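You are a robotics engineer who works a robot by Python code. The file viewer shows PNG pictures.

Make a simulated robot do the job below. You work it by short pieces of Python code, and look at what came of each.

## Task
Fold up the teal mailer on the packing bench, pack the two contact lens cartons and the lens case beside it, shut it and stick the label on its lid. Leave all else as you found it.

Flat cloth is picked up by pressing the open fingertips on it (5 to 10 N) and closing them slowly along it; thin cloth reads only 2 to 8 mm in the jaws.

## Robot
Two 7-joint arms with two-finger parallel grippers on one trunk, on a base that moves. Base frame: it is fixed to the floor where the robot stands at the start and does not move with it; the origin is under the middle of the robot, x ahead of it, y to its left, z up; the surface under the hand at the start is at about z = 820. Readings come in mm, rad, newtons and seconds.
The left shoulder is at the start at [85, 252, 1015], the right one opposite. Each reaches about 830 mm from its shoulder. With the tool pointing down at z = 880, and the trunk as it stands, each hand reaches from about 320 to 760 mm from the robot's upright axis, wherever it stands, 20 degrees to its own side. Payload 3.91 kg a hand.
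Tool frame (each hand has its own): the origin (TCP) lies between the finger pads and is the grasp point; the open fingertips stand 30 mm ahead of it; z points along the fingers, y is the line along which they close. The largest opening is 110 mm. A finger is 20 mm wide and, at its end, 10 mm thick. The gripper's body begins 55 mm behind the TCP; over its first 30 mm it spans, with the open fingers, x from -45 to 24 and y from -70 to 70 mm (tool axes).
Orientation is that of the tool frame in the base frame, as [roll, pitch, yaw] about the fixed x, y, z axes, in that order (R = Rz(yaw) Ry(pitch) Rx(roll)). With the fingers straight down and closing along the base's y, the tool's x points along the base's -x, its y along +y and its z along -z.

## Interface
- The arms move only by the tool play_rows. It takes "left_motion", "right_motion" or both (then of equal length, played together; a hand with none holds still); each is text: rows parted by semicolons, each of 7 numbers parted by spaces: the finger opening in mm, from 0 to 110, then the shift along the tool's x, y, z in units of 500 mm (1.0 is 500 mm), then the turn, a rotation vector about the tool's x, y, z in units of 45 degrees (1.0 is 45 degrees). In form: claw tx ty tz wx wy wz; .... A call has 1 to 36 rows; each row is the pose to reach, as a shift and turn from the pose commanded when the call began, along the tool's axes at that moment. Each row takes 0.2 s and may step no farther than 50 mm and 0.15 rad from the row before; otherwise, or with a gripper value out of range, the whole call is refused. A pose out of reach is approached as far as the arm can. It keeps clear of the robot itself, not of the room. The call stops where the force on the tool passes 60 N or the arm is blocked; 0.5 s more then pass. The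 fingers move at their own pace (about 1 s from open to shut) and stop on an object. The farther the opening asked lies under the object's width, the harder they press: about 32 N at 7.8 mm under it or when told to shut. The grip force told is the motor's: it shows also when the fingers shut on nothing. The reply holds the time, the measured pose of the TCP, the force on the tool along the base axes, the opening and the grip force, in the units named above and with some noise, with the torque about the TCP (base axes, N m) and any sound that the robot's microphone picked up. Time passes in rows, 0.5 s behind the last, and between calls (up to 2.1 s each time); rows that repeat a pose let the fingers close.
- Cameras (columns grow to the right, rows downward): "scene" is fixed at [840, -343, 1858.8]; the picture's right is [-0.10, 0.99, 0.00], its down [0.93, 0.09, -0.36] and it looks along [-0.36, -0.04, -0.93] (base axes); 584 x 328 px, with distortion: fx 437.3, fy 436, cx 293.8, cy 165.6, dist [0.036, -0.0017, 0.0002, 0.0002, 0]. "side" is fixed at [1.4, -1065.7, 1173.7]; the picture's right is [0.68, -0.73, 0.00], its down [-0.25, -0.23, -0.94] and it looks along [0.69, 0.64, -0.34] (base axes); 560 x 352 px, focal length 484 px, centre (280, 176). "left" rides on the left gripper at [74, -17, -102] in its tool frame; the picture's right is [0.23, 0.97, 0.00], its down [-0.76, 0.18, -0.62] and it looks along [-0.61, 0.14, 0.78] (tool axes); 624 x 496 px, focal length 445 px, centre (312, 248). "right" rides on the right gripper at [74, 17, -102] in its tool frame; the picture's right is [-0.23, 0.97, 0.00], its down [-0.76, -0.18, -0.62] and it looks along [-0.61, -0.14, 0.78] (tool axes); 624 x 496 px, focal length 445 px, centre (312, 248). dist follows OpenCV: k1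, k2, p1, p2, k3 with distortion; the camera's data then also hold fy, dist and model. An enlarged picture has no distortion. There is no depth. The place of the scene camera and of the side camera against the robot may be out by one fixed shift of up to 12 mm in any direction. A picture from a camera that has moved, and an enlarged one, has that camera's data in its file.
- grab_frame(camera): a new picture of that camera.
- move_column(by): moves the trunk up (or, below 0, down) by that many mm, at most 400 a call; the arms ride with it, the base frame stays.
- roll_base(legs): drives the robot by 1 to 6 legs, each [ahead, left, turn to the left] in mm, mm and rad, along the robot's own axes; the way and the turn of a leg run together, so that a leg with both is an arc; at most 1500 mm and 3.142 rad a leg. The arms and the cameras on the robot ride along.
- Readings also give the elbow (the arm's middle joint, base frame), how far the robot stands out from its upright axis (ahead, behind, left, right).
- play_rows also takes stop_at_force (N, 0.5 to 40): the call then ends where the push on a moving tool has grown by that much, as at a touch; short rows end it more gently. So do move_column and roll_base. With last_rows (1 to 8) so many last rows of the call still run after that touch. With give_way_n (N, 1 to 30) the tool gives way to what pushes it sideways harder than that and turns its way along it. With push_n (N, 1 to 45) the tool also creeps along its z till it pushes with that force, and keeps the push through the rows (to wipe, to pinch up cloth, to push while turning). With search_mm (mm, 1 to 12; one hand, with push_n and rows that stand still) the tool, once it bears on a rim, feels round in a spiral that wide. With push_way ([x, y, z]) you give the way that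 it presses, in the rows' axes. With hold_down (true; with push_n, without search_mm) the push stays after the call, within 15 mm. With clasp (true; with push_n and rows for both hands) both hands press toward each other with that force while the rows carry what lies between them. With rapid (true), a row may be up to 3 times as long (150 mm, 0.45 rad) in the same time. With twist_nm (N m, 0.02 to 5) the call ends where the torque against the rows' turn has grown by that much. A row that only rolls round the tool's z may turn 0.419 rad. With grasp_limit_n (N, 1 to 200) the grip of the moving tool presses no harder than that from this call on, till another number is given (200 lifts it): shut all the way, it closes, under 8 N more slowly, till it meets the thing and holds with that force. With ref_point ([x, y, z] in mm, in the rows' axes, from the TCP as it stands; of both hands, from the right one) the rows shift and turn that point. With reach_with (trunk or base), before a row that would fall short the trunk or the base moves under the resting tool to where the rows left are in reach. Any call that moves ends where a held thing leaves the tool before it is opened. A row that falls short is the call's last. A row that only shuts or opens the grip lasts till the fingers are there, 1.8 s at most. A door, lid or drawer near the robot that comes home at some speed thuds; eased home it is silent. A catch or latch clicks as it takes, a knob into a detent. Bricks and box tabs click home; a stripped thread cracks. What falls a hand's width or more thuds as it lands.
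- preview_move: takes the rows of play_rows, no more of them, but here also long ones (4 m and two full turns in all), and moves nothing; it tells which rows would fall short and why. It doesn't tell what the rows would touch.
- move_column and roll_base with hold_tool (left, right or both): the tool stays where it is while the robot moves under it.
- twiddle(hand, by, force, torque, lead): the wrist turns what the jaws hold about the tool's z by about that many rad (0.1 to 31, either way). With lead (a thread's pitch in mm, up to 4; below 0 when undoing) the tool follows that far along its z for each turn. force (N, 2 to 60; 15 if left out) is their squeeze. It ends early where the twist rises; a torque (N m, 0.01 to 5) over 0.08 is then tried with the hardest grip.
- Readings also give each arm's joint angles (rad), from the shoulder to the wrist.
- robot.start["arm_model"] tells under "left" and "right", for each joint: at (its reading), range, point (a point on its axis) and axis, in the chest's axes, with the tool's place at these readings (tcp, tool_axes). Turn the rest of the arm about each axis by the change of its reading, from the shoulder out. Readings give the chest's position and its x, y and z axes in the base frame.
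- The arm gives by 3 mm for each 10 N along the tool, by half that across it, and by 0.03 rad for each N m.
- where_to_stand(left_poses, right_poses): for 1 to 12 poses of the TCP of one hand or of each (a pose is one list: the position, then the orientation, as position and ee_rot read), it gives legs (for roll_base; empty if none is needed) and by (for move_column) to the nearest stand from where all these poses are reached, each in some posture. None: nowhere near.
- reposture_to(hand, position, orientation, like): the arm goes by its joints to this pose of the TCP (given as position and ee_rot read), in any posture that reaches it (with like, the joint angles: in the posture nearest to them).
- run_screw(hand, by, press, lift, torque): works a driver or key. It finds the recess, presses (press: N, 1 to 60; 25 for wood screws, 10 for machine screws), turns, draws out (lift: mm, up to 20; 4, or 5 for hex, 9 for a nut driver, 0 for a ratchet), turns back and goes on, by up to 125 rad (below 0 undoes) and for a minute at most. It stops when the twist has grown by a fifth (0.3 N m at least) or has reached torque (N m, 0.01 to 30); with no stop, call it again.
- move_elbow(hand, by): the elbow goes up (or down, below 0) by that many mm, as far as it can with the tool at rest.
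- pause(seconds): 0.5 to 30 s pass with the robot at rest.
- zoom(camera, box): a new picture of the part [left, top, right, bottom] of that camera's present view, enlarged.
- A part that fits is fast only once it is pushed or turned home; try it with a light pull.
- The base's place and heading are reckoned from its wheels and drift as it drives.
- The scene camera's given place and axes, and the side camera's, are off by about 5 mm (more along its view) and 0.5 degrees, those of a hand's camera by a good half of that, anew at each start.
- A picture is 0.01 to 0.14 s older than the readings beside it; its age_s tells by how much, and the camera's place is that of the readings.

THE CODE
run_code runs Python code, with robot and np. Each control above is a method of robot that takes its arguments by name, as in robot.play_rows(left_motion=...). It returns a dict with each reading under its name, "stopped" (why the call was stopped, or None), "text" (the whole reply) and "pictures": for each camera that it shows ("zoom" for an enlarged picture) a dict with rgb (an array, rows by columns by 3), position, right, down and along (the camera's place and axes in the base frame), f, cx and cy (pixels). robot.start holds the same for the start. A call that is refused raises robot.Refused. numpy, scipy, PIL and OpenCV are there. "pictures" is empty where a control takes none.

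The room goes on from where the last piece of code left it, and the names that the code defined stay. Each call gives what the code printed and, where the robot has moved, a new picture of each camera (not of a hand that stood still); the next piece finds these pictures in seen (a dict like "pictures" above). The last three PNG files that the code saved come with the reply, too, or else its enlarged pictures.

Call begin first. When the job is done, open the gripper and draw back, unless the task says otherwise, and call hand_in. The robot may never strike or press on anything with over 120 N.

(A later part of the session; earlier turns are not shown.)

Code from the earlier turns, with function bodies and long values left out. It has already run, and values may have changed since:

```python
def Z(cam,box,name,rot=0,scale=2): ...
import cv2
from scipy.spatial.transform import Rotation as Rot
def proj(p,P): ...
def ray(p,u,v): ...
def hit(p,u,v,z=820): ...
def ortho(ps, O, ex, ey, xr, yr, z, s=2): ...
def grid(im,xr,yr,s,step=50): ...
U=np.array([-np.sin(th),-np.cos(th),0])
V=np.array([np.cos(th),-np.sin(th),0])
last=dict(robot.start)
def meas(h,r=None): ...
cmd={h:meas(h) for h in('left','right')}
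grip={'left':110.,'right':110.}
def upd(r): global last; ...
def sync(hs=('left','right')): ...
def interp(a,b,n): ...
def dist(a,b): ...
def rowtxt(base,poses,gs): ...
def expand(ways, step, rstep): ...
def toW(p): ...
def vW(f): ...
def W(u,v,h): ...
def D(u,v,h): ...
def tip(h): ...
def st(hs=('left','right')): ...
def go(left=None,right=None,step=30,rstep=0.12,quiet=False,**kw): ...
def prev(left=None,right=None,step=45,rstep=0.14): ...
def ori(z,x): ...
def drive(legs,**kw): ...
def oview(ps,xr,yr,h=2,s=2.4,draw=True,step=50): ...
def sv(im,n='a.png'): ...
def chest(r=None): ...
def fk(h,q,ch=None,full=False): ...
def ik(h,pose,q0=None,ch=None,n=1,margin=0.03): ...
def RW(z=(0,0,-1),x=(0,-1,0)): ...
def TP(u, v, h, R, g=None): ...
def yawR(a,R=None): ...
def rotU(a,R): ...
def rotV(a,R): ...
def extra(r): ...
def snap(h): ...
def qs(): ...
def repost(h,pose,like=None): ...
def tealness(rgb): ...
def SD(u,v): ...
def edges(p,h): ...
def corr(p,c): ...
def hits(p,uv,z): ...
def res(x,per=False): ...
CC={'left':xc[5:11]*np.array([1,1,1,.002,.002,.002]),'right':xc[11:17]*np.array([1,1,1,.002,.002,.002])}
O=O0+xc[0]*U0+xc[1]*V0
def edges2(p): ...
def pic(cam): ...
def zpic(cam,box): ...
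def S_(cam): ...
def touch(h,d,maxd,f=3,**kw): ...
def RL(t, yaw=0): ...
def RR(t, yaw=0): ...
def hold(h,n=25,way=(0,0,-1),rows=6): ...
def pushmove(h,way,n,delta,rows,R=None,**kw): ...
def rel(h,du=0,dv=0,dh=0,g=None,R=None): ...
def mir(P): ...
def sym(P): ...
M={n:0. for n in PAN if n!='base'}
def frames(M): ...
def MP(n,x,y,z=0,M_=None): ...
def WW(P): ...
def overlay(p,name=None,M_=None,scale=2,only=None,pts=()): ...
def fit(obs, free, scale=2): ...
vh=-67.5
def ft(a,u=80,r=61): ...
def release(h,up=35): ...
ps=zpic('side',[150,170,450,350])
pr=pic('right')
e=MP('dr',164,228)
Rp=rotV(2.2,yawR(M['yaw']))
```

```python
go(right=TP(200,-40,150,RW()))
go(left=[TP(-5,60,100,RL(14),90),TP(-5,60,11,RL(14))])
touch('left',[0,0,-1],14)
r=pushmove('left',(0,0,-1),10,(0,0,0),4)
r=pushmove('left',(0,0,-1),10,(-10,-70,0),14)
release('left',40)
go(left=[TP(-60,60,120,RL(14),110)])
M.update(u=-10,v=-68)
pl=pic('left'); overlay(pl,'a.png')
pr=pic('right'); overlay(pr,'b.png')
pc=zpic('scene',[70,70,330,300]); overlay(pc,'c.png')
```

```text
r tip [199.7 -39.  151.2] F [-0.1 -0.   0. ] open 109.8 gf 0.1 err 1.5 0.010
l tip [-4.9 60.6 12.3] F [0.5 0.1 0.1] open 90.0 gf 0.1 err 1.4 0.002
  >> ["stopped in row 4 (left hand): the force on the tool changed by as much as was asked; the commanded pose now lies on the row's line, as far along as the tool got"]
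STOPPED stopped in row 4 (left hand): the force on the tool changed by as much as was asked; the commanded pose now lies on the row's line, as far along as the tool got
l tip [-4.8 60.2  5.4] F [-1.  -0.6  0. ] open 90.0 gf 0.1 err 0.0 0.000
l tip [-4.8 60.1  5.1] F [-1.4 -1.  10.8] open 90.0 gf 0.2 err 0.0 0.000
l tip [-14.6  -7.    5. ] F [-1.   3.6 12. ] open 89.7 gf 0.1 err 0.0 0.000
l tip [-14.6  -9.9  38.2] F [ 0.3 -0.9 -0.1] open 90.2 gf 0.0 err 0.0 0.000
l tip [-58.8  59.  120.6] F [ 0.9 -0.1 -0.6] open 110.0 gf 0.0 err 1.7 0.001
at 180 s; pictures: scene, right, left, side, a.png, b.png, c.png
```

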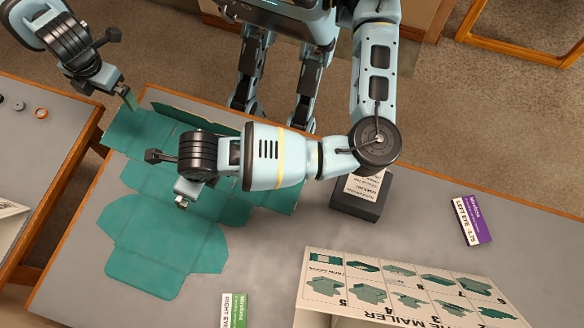

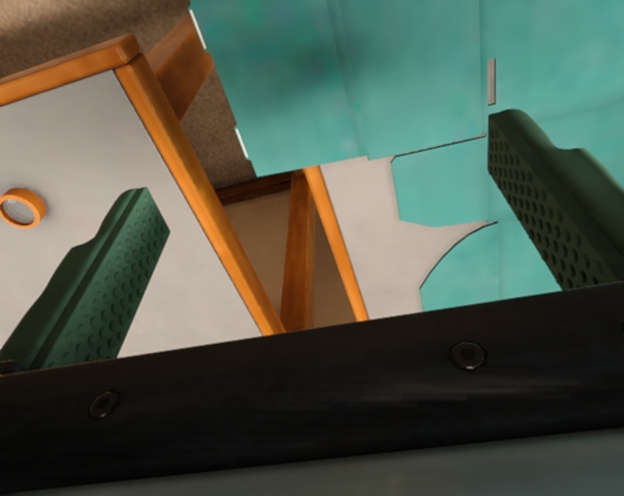

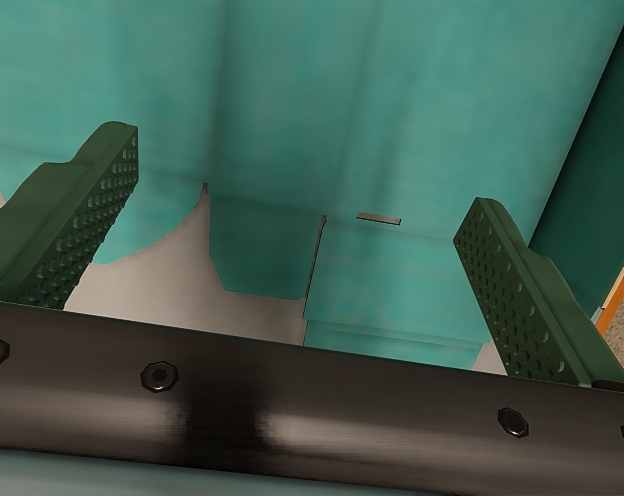

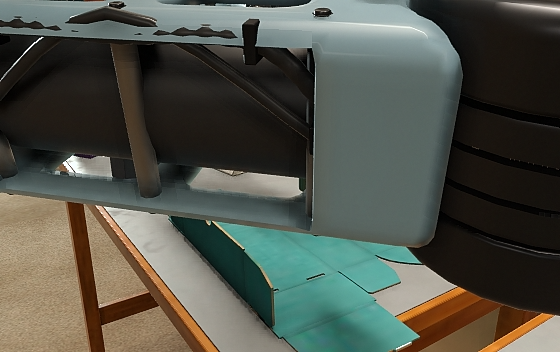

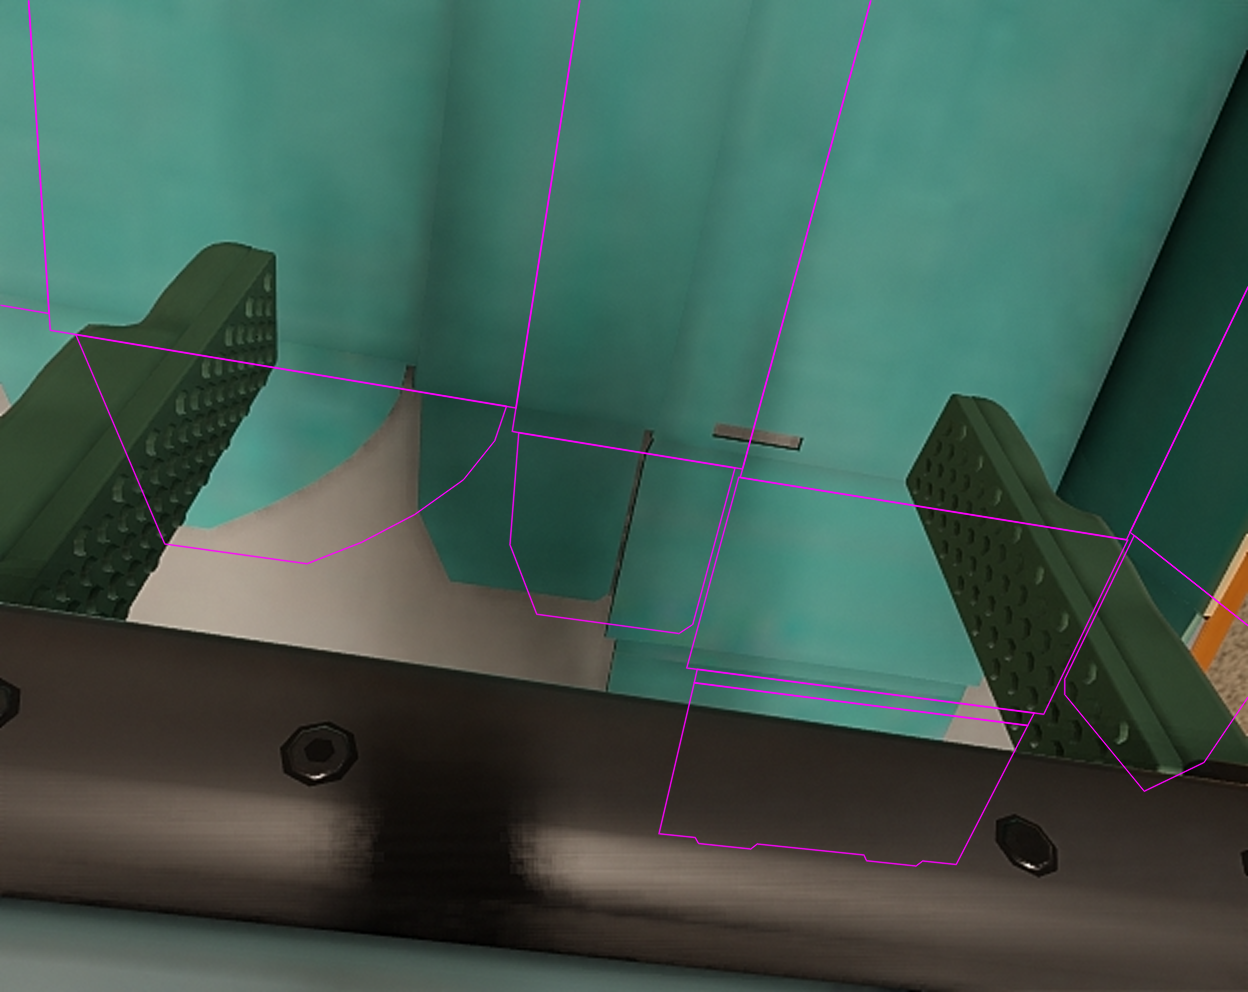

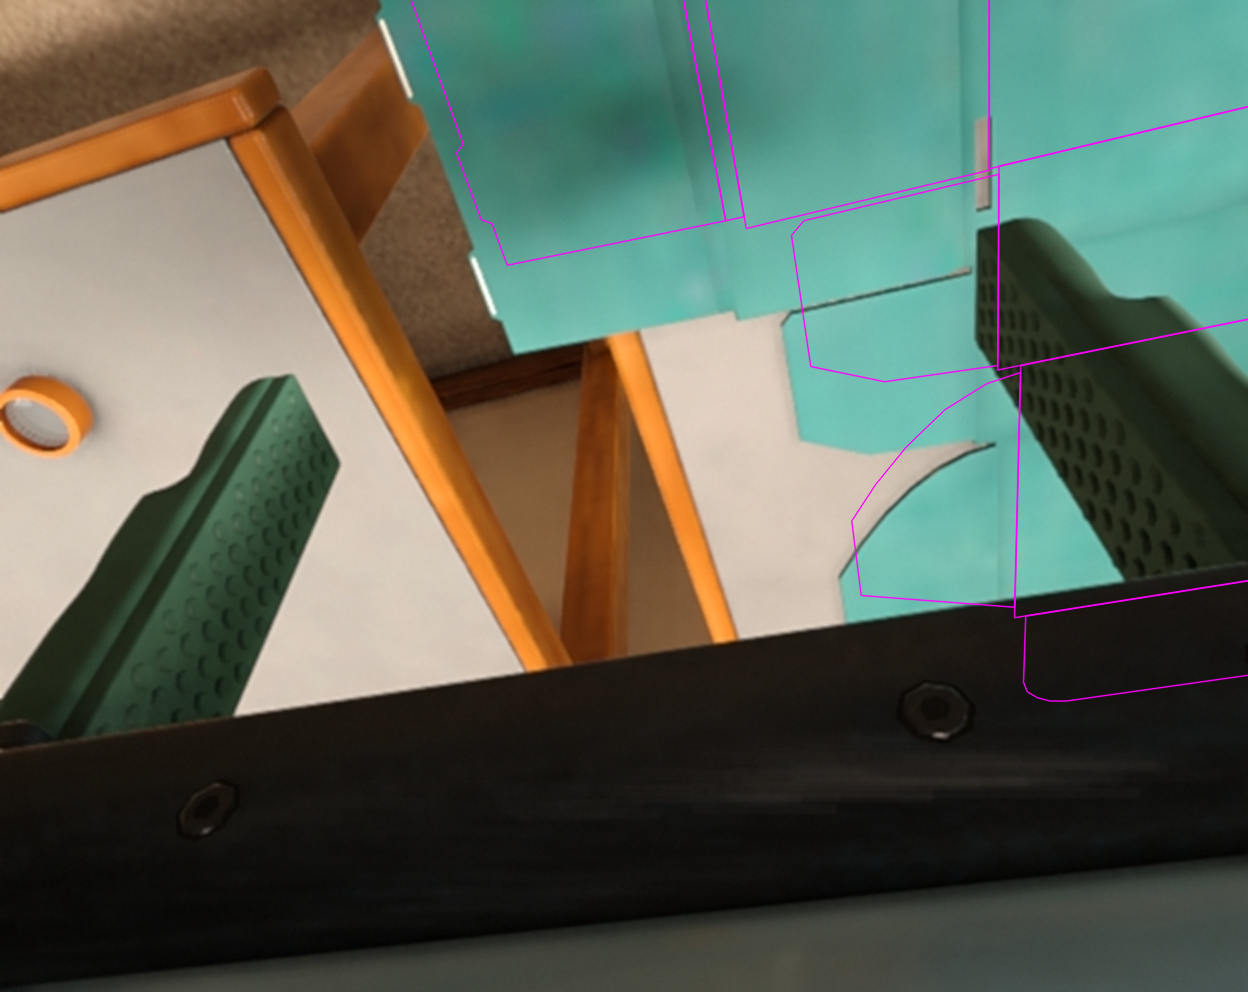

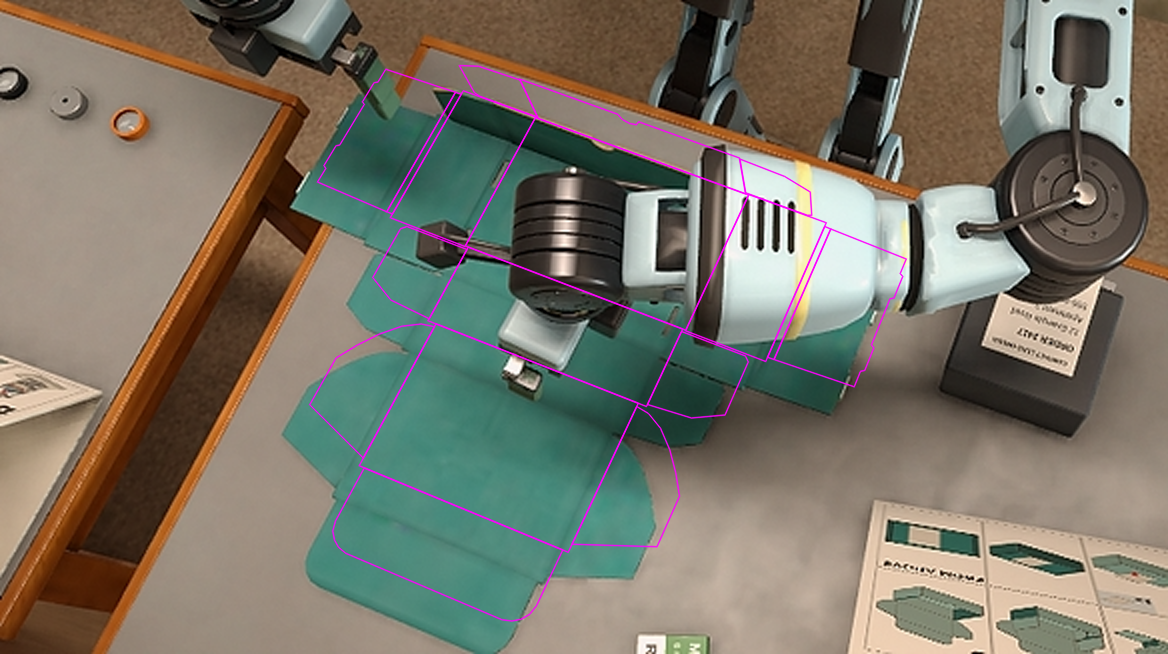

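```python
fit([(pl,'Sl',-185.5,71,606,636),(pl,'eBl',-171.5,128,450,581),(pl,'dl',-164,206,212,528),(pl,'Sl',-185.5,-70.5,982,684),
     (pr,'Ir',265.5,64,514,353),(pr,'Sr',185.5,71,737,320),(pr,'eBr',171.5,128,800,440),(pr,'dr',164,206,840,578)],['u','v','yaw'])
overlay(pl,'a.png');overlay(pr,'b.png')
e=MP('dr',164,228); print(e)
Rp=rotV(2.2,yawR(M['yaw']))
c=MP('lid',-10,215)
prev(left=[TP(c[0]-20,c[1],60,RL(35),50),TP(c[0],c[1],9,RL(35))])
prev(right=[TP(e[0]+6-52,e[1],60,Rp,104),TP(e[0]+6-52,e[1],2,Rp,104)])
```

```text
{'u': -1.8, 'v': -36.7, 'yaw': 1.7} res 3.1
[154.40187009 194.69067621   2.3       ]
5 rows: every row is in reach
8 rows: every row is in reach
at 180 s; pictures: scene, side, a.png, b.png
```

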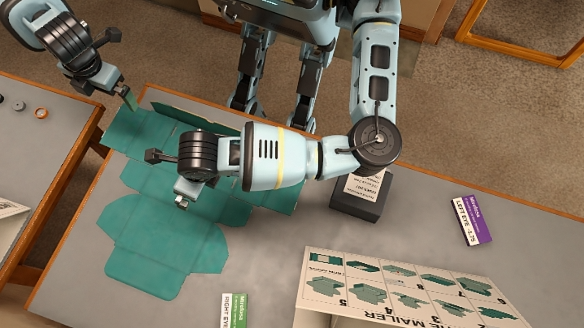

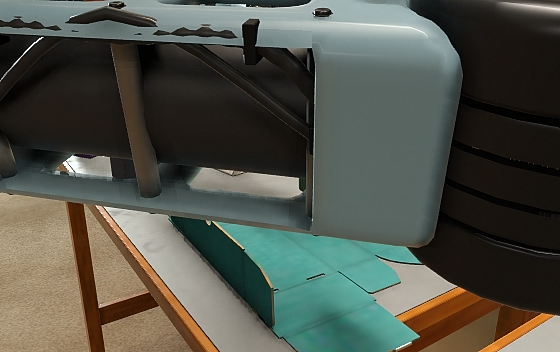

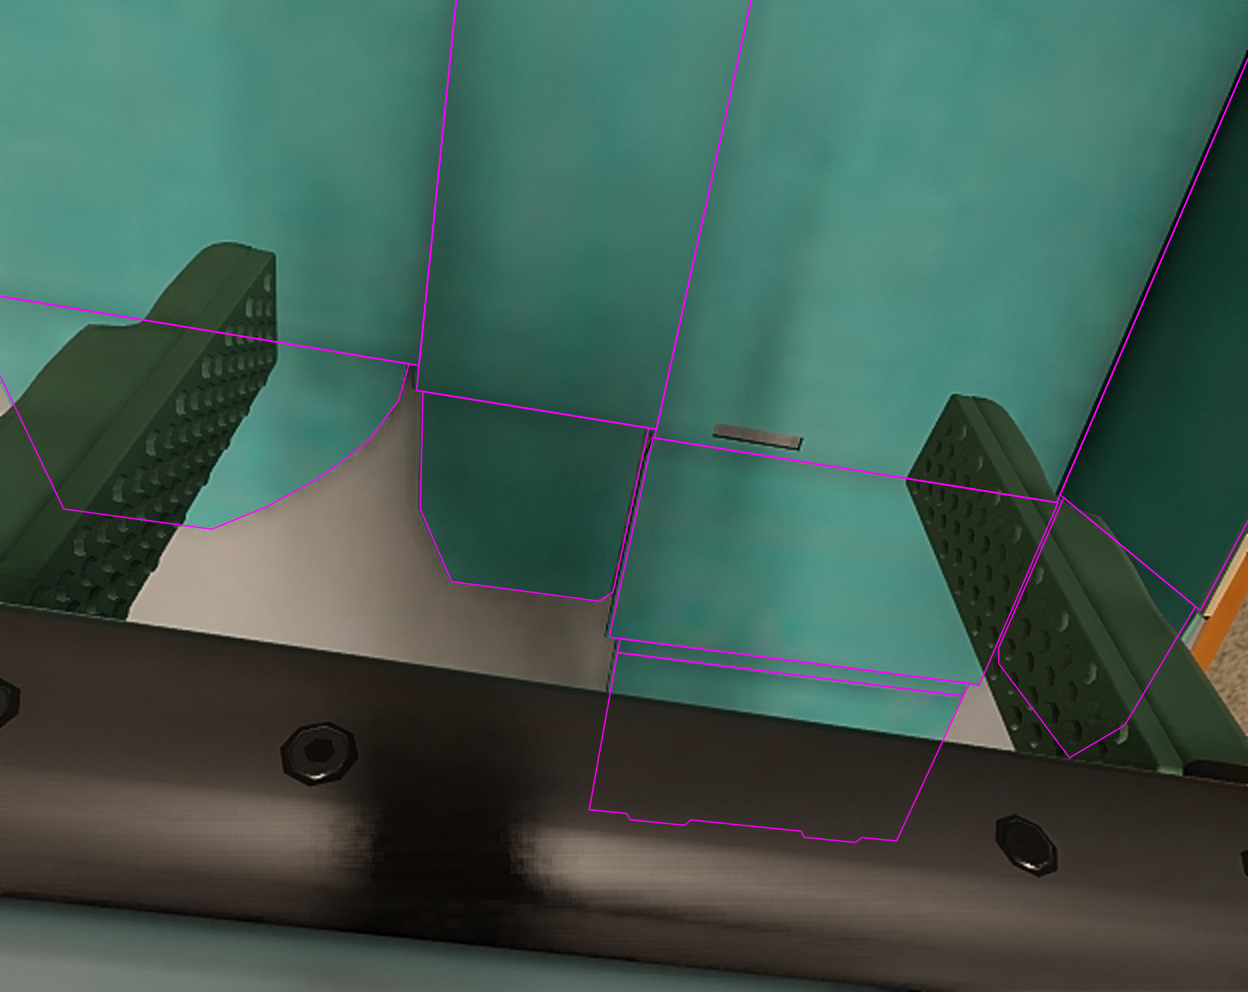

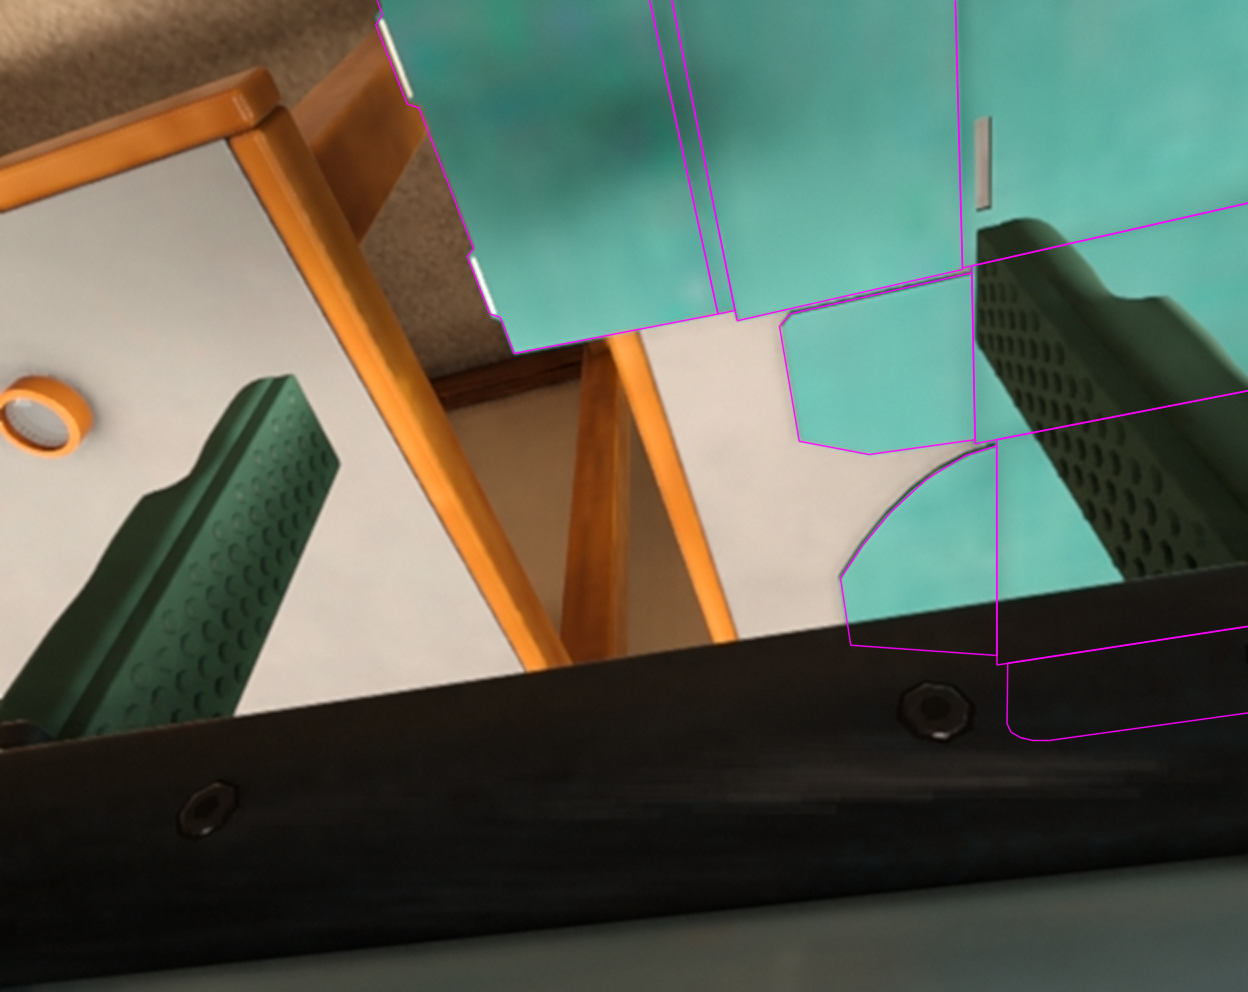

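```python
def rebase():
    global O,U,V
    a=np.radians(M['yaw']); O=W(M['u'],M['v'],0); U,V=np.cos(a)*U+np.sin(a)*V,-np.sin(a)*U+np.cos(a)*V; M.update(u=0.,v=0.,yaw=0.)
rebase()
def tri(obs):
    A=np.zeros((3,3)); b=np.zeros(3)
    for p,u,v in obs:
        d=ray(p,u,v); Q=np.eye(3)-np.outer(d,d); A+=Q; b+=Q@p['position']
    P=np.linalg.solve(A,b); return P,[round(float(np.linalg.norm(np.cross(P-p['position'],ray(p,u,v)))),1) for p,u,v in obs]
sc0=corr(robot.start['pictures']['scene'],CC['scene']); sd0=corr(robot.start['pictures']['side'],CC['side'])
for n,a,b in[('card top r',(295.5,306),(283,45)),('card bot r',(305,246),(233,176)),('disp',(377,215),(178,149)),('green',(248,294),(312,170))]:
    P,e=tri([(sc0,*a),(sd0,*b)]); print(n,toW(P).round(),e)
for n,a,z in[('card bot l',(487,276),820),('purple',(472,220),838),('t fr',(146,85),820),('t br',(24,307),820),('t fl',(584,216),820),('n corner',(103,107),820),('n b',(0,270),820)]: print(n,toW(hit(sc0,*a,z)).round())
print('lens',toW(hit(sd0,271,131,830)).round())
print('base',toW([*last['robot x, y, heading'][:2],820]).round())
for q,el in ik('left',TP(-10,222,9,RL(35))): print(q.round(2),toW(el).round())
for q,el in ik('right',TP(117,228,2,RW())): print(q.round(2),toW(el).round())
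```

```text
card top r [-356.  268.  266.] [1.3, 1.3]
card bot r [-322.  121.    3.] [0.2, 0.2]
disp [-445.   24.   53.] [21.8, 21.8]
green [-242.  270.   13.] [0.4, 0.4]
card bot l [-735.   32.   -0.]
purple [-669.  -78.   18.]
t fr [ 237. -135.   -0.]
t br [213. 472.  -0.]
t fl [-917. -192.   -0.]
n corner [310. -33.  -0.]
n b [310. 422.  -0.]
lens [-593.  374.   10.]
base [ -27. -425.   -0.]
[ 1.68  0.16 -1.25  0.82 -1.47  1.17 -1.05] [-296.  -40.  218.]
[ 1.81  0.17 -1.45  0.78 -1.78  1.48 -2.56] [261. -43. 256.]
at 180 s; pictures: none, as the robot has not moved
```

```python
def holdat(h,pose,n=32,above=None):
    p,R=pose[:2]; g=pose[2] if len(pose)>2 else grip[h]
    go(**{h:[(p+np.array([0,0,above or 40]),R,g),(p+np.array([0,0,7]),R,g)]},quiet=True,grasp_limit_n=200)
    touch(h,[0,0,-1],16,quiet=True); hold(h,n)
def padlift(h,e,d,L,R,angs=(3,8,14,20,26,32,38,44,50),lim=5):
    d=np.array([d[0],d[1],0.]); ax=np.cross(d,[0,0,1.])   # raise the inner finger
    Rp=Rot.from_rotvec(D(*ax)*np.radians(2.2)).as_matrix()@R
    c=np.array([e[0],e[1],0])+d*(52-7)
    go(**{h:[TP(c[0],c[1],50,Rp,104),TP(c[0],c[1],9,Rp)]},grasp_limit_n=200)
    touch(h,[0,0,-1],14,3)
    go(**{h:[rel(h,g=0)]*2},grasp_limit_n=lim)
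    go(**{h:[rel(h,dh=-1.5)]*2})
    if last[h+'_opening']<65: print('no catch'); return False
    go(**{h:[rel(h,*(d[:2]*L*(1-np.cos(a))*1.05),L*np.sin(a)+0.5) for a in np.radians(angs)]})
    return True
holdat('left',TP(-10,222,8,RL(35),60))
padlift('right',(163,228),(-1,0),65,RW())
st()
overlay(pic('right'),'a.png',dict(M,dr=50))
```

```text
>> ["stopped in row 5 (left hand): the force on the tool changed by as much as was asked; the commanded pose now lies on the row's line, as far along as the tool got"]
STOPPED stopped in row 5 (left hand): the force on the tool changed by as much as was asked; the commanded pose now lies on the row's line, as far along as the tool got
l tip [ -8.3 223.1   8.1] F [-4.8 -3.8 32.6] open 60.4 gf 0.6 err 0.0 0.000
r tip [118.7 230.5  10.6] F [0.9 0.6 0.7] open 103.7 gf 0.1 err 2.8 0.010
  >> ["stopped in row 5 (right hand): the force on the tool changed by as much as was asked; the commanded pose now lies on the row's line, as far along as the tool got"]
STOPPED stopped in row 5 (right hand): the force on the tool changed by as much as was asked; the commanded pose now lies on the row's line, as far along as the tool got
r tip [118.3 230.    2.1] F [-0.8  0.5  0.2] open 103.7 gf 0.1 err 0.0 0.000
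r tip [122.5 230.7   1.5] F [7.3 0.3 1.2] open 81.7 gf 3.7 err 4.1 0.010
r tip [122.5 230.7   1.4] F [ 7.2 -0.4  2.3] open 81.7 gf 3.2 err 4.1 0.009
r tip [ 95.3 228.8  49.6] F [-0.5 -0.2  0.1] open 57.8 gf 0.1 err 2.4 0.004
l tip [ -8.3 223.3   8.1] F [-5.5 -4.3 30.6] open 60.4 gf 0.1 err 0.1 0.001
r tip [ 95.3 228.8  49.6] F [-0.5 -0.2  0.1] open 57.8 gf 0.1 err 2.4 0.004
at 199 s; pictures: scene, right, left, side, a.png
```

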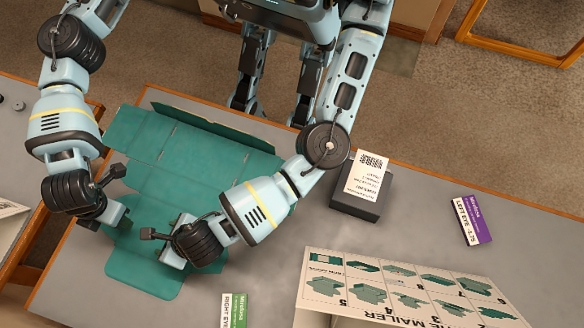

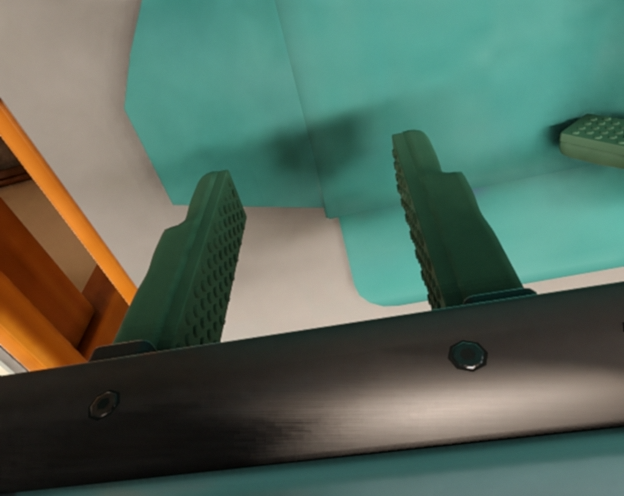

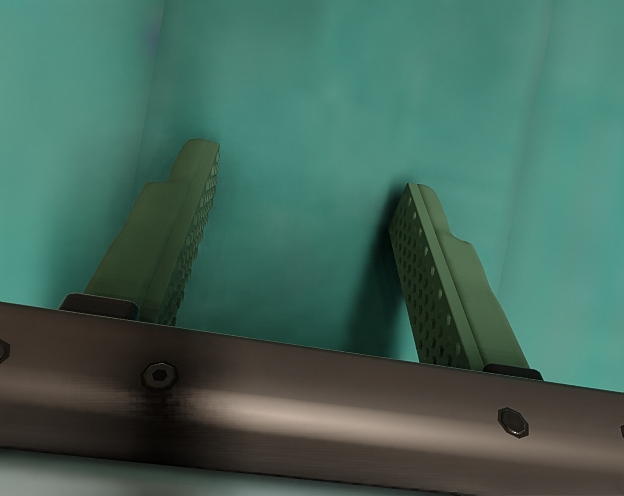

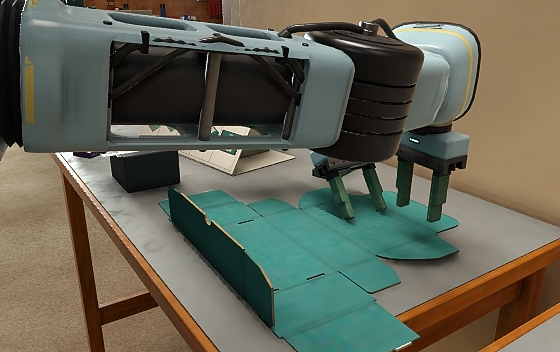

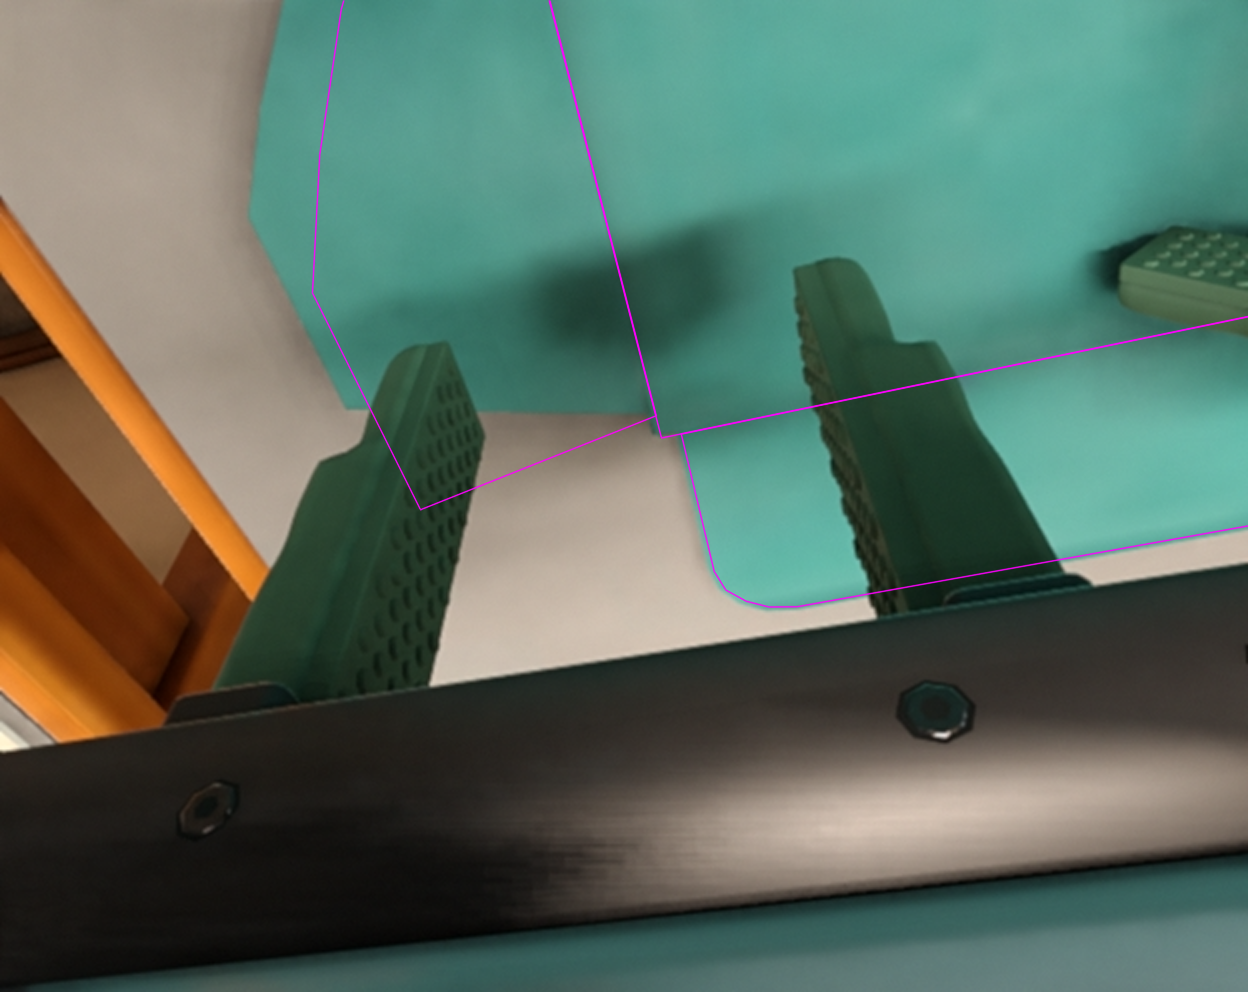

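```python
pr=pic('right')
fit([(pr,'dr',164,206,250,215),(pr,'dr',164,251,346,408)],['dr'])
Rp=RW()
go(right=[TP(128,228,50,Rp,90),TP(128,228,2,Rp)],grasp_limit_n=200,step=15)
def pt(a,L=65,drop=8): 
    a=np.radians(a); return TP(97+L*np.cos(a)-45-1.0,228,max(2,2+L*np.sin(a)-drop-10*a),Rp)
for seg in([10,15,20],[26,32,38],[44,50,56]):
    r=go(right=[pt(a) for a in seg],step=8)
    if np.linalg.norm(last['right_force'])>15: break
overlay(pic('right'),'a.png',dict(M,dr=56))
go(right=[rel('right',30,0,0),rel('right',30,0,30)])
pr=pic('right'); overlay(pr,'b.png',dict(M,dr=25))
```

```text
{'dr': 5.9} res 20.3
r tip [129.2 228.    1.9] F [-0.3 -0.9  2.9] open 89.9 gf 0.1 err 1.2 0.007
r tip [116.2 228.3  11.8] F [ 5.9 -0.2  1.2] open 90.7 gf 3.3 err 4.0 0.008
r tip [108.8 228.2  27.4] F [ 9.9 -1.9  4.2] open 91.5 gf 5.1 err 6.1 0.018
r tip [ 88.3 227.1  36.7] F [ 3.5 -0.8  1.5] open 90.4 gf 1.5 err 1.9 0.010
r tip [117.4 227.1  65.1] F [0.1 0.1 0.6] open 89.8 gf 0.2 err 3.2 0.008
at 207 s; pictures: scene, right, side, a.png, b.png
```

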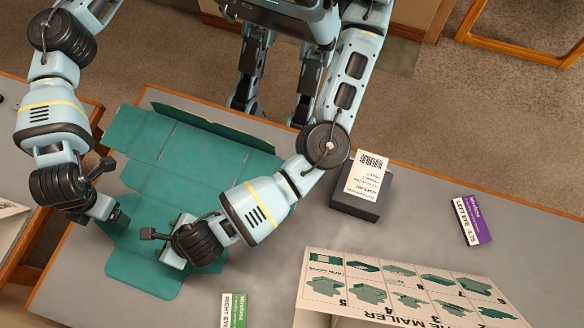

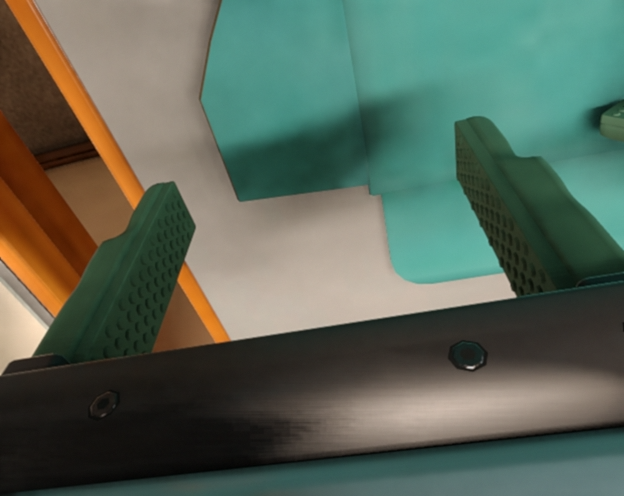

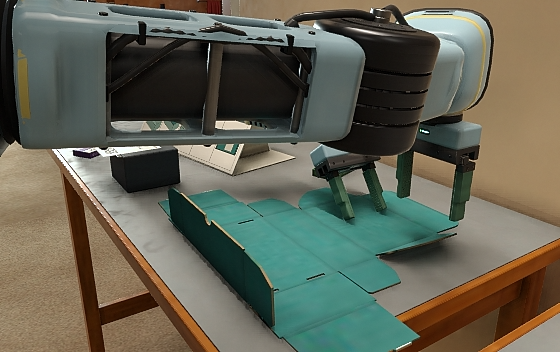

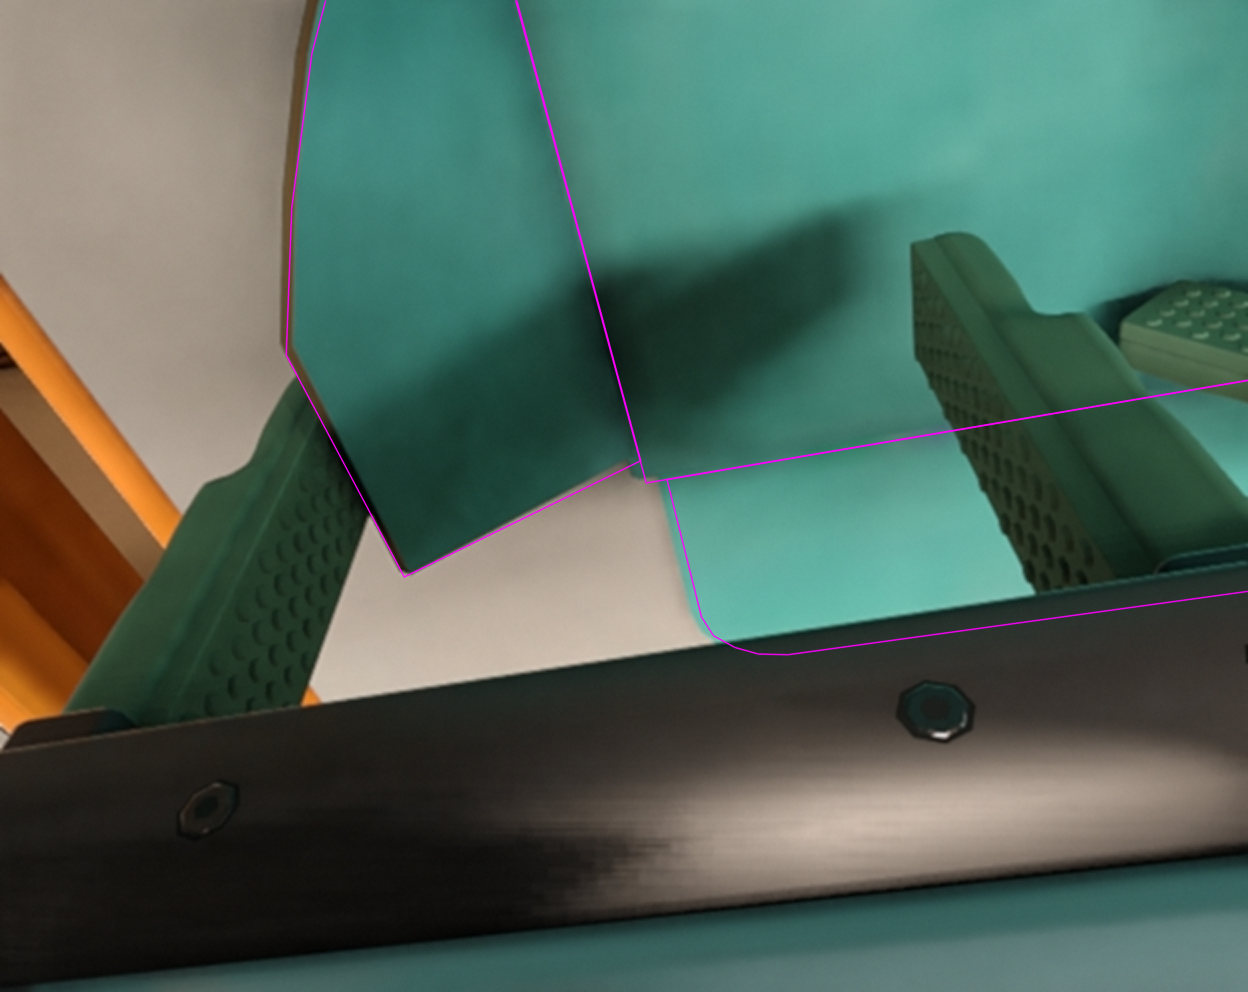

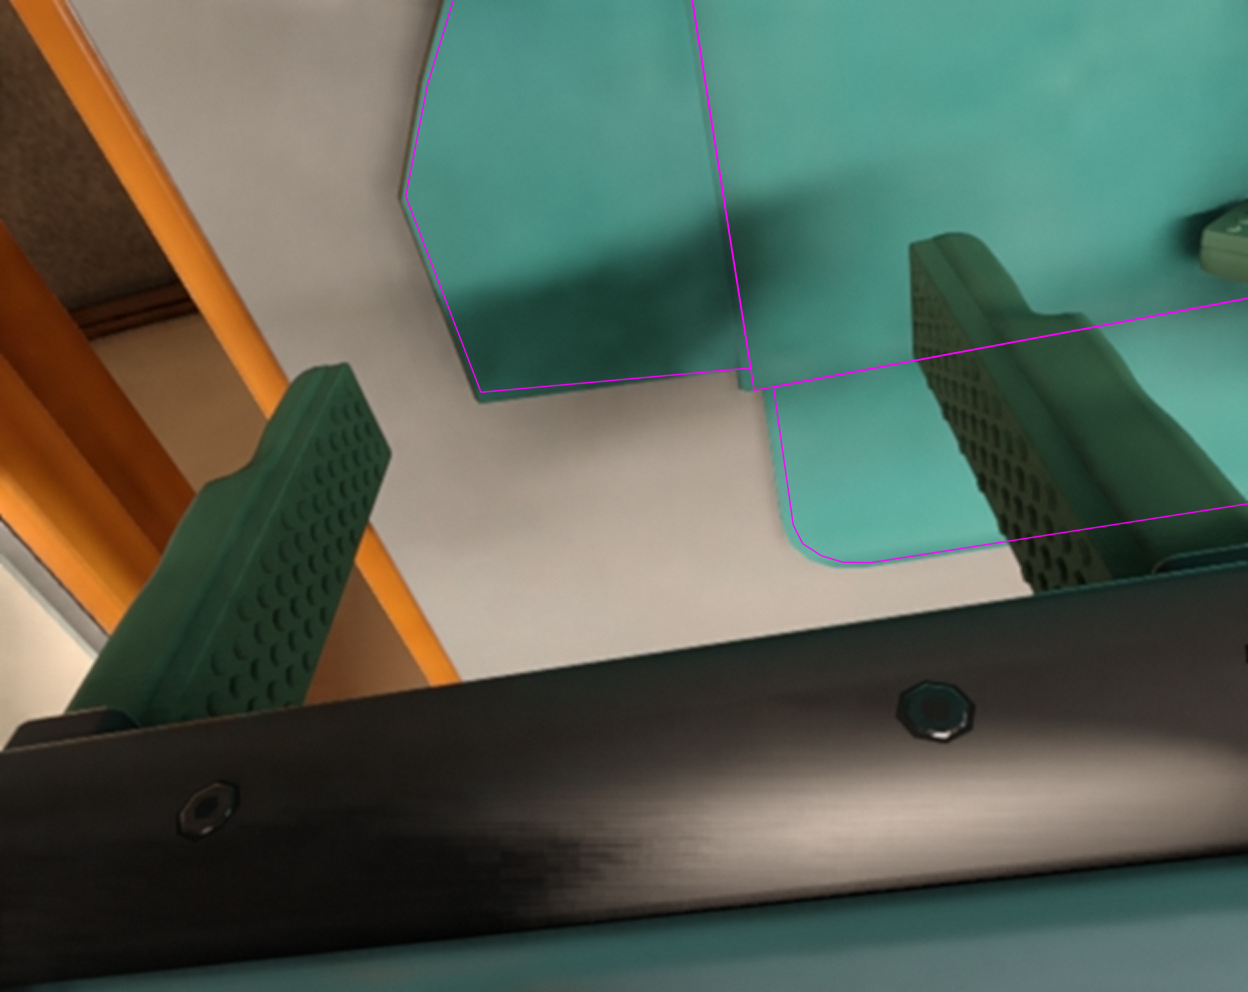

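```python
M['dr']=25
release('left',50)
go(left=[TP(-20,100,120,RL(14),80),TP(0,-10,110,RW())],right=[TP(200,170,150,RW(),110),TP(330,120,200,RW())])
pr=pic('right'); pr1=pr
holdat('left',TP(0,-10,2,RW(),80))
sv(cv2.resize(pr['rgb'],None,fx=2,fy=2),'a.png')
for t,pos in((60,(185,228,11.5)),(60,(95,228,11.5)),(60,(95,110,150))):
    for q,el in ik('right',TP(*pos,RR(t))): print(q.round(2),toW(el).round())
```

```text
l tip [ -7.7 222.1  37.6] F [-1.  -0.5 -0.2] open 60.0 gf 0.1 err 0.0 0.000
l tip [-1.00e-01 -1.04e+01  1.12e+02] F [ 0.2 -0.  -0.3] open 80.5 gf 0.1 err 2.0 0.007
r tip [331.6 120.5 198.5] F [-1.  -0.8 -0.2] open 109.7 gf 0.1 err 2.2 0.007
  >> ["stopped in row 5 (left hand): the force on the tool changed by as much as was asked; the commanded pose now lies on the row's line, as far along as the tool got"]
STOPPED stopped in row 5 (left hand): the force on the tool changed by as much as was asked; the commanded pose now lies on the row's line, as far along as the tool got
l tip [  0.5 -10.    3.6] F [-5.6 -2.4 32.1] open 80.1 gf 0.0 err 0.0 0.000
[ 1.59  0.28 -1.09  0.47 -0.99  1.35 -1.7 ] [297. -70. 201.]
[ 1.59  0.82 -1.14  1.6  -0.98  1.07 -1.08] [ 455. -147.  233.]
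at 219 s; pictures: scene, right, left, side, a.png
```

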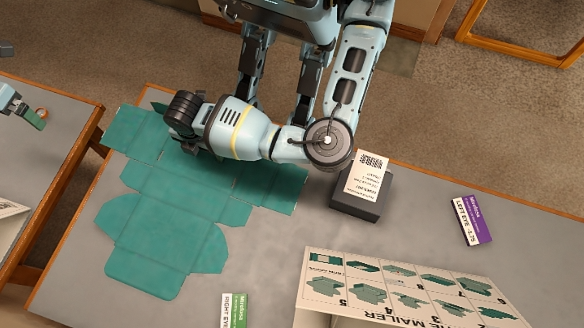

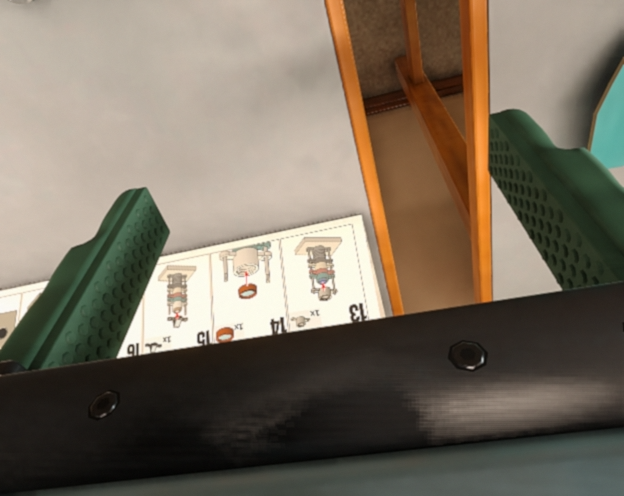

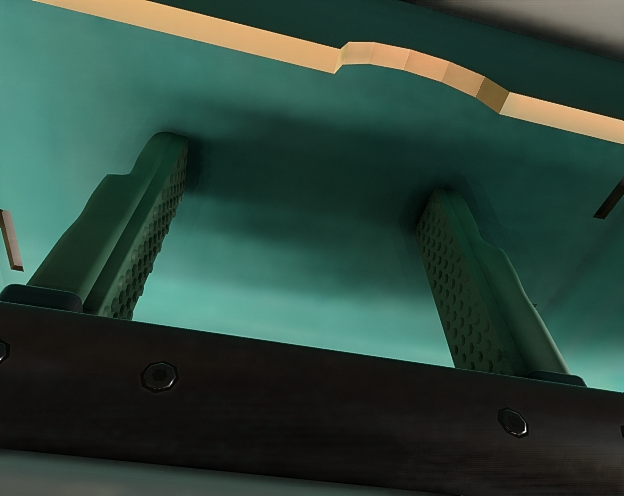

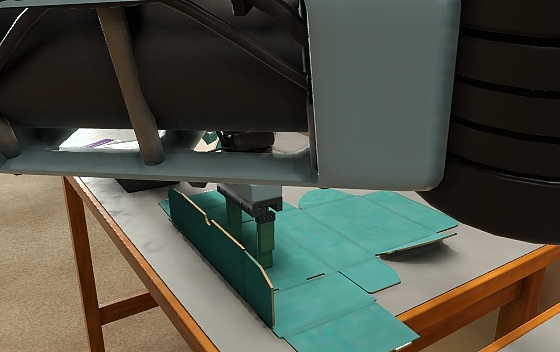

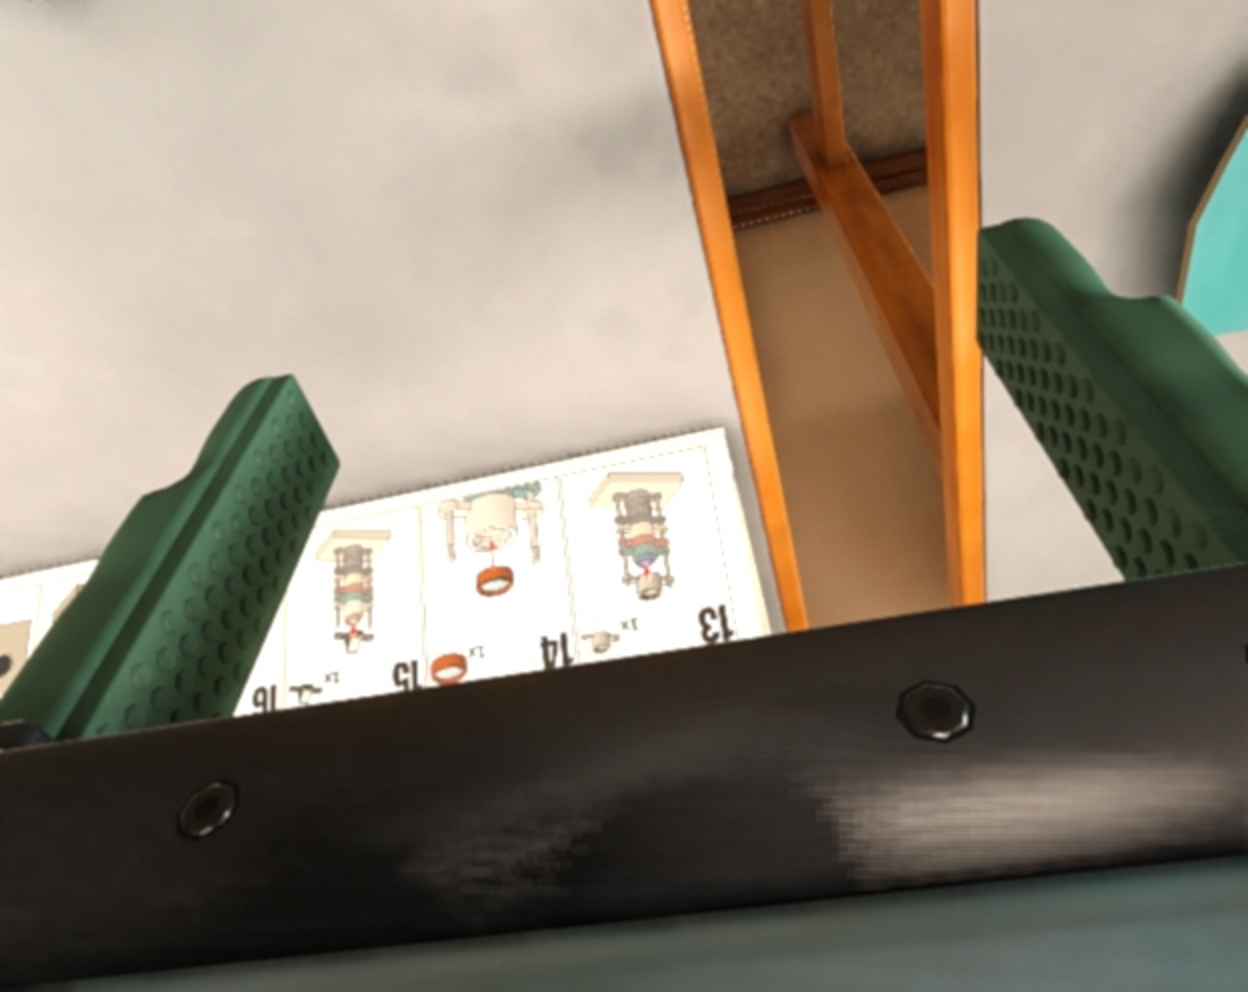

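```python
P,e=tri([(pr1,362,214.5),(sc0,30,208.5)]); print('n card corner',toW(P).round(),e)
print(toW(hit(pr1,0,290,P[2])).round(), toW(hit(pr1,385,316,P[2]+60)).round())
pz=Z('scene',[0,170,110,260],'a.png')
for t,pos in((60,(180,212,11.5)),(55,(180,212,11.5)),(60,(95,212,11.5))):
    prev(right=[TP(200,180,100,RR(t),0),TP(*pos,RR(t))])
```

```text
n card corner [324. 274.   6.] [1.1, 1.1]
[696. 285.   6.] [319. 340.  66.]
17 rows: every row is in reach
16 rows: every row is in reach
18 rows: every row is in reach
at 219 s; pictures: scene, side, a.png
```

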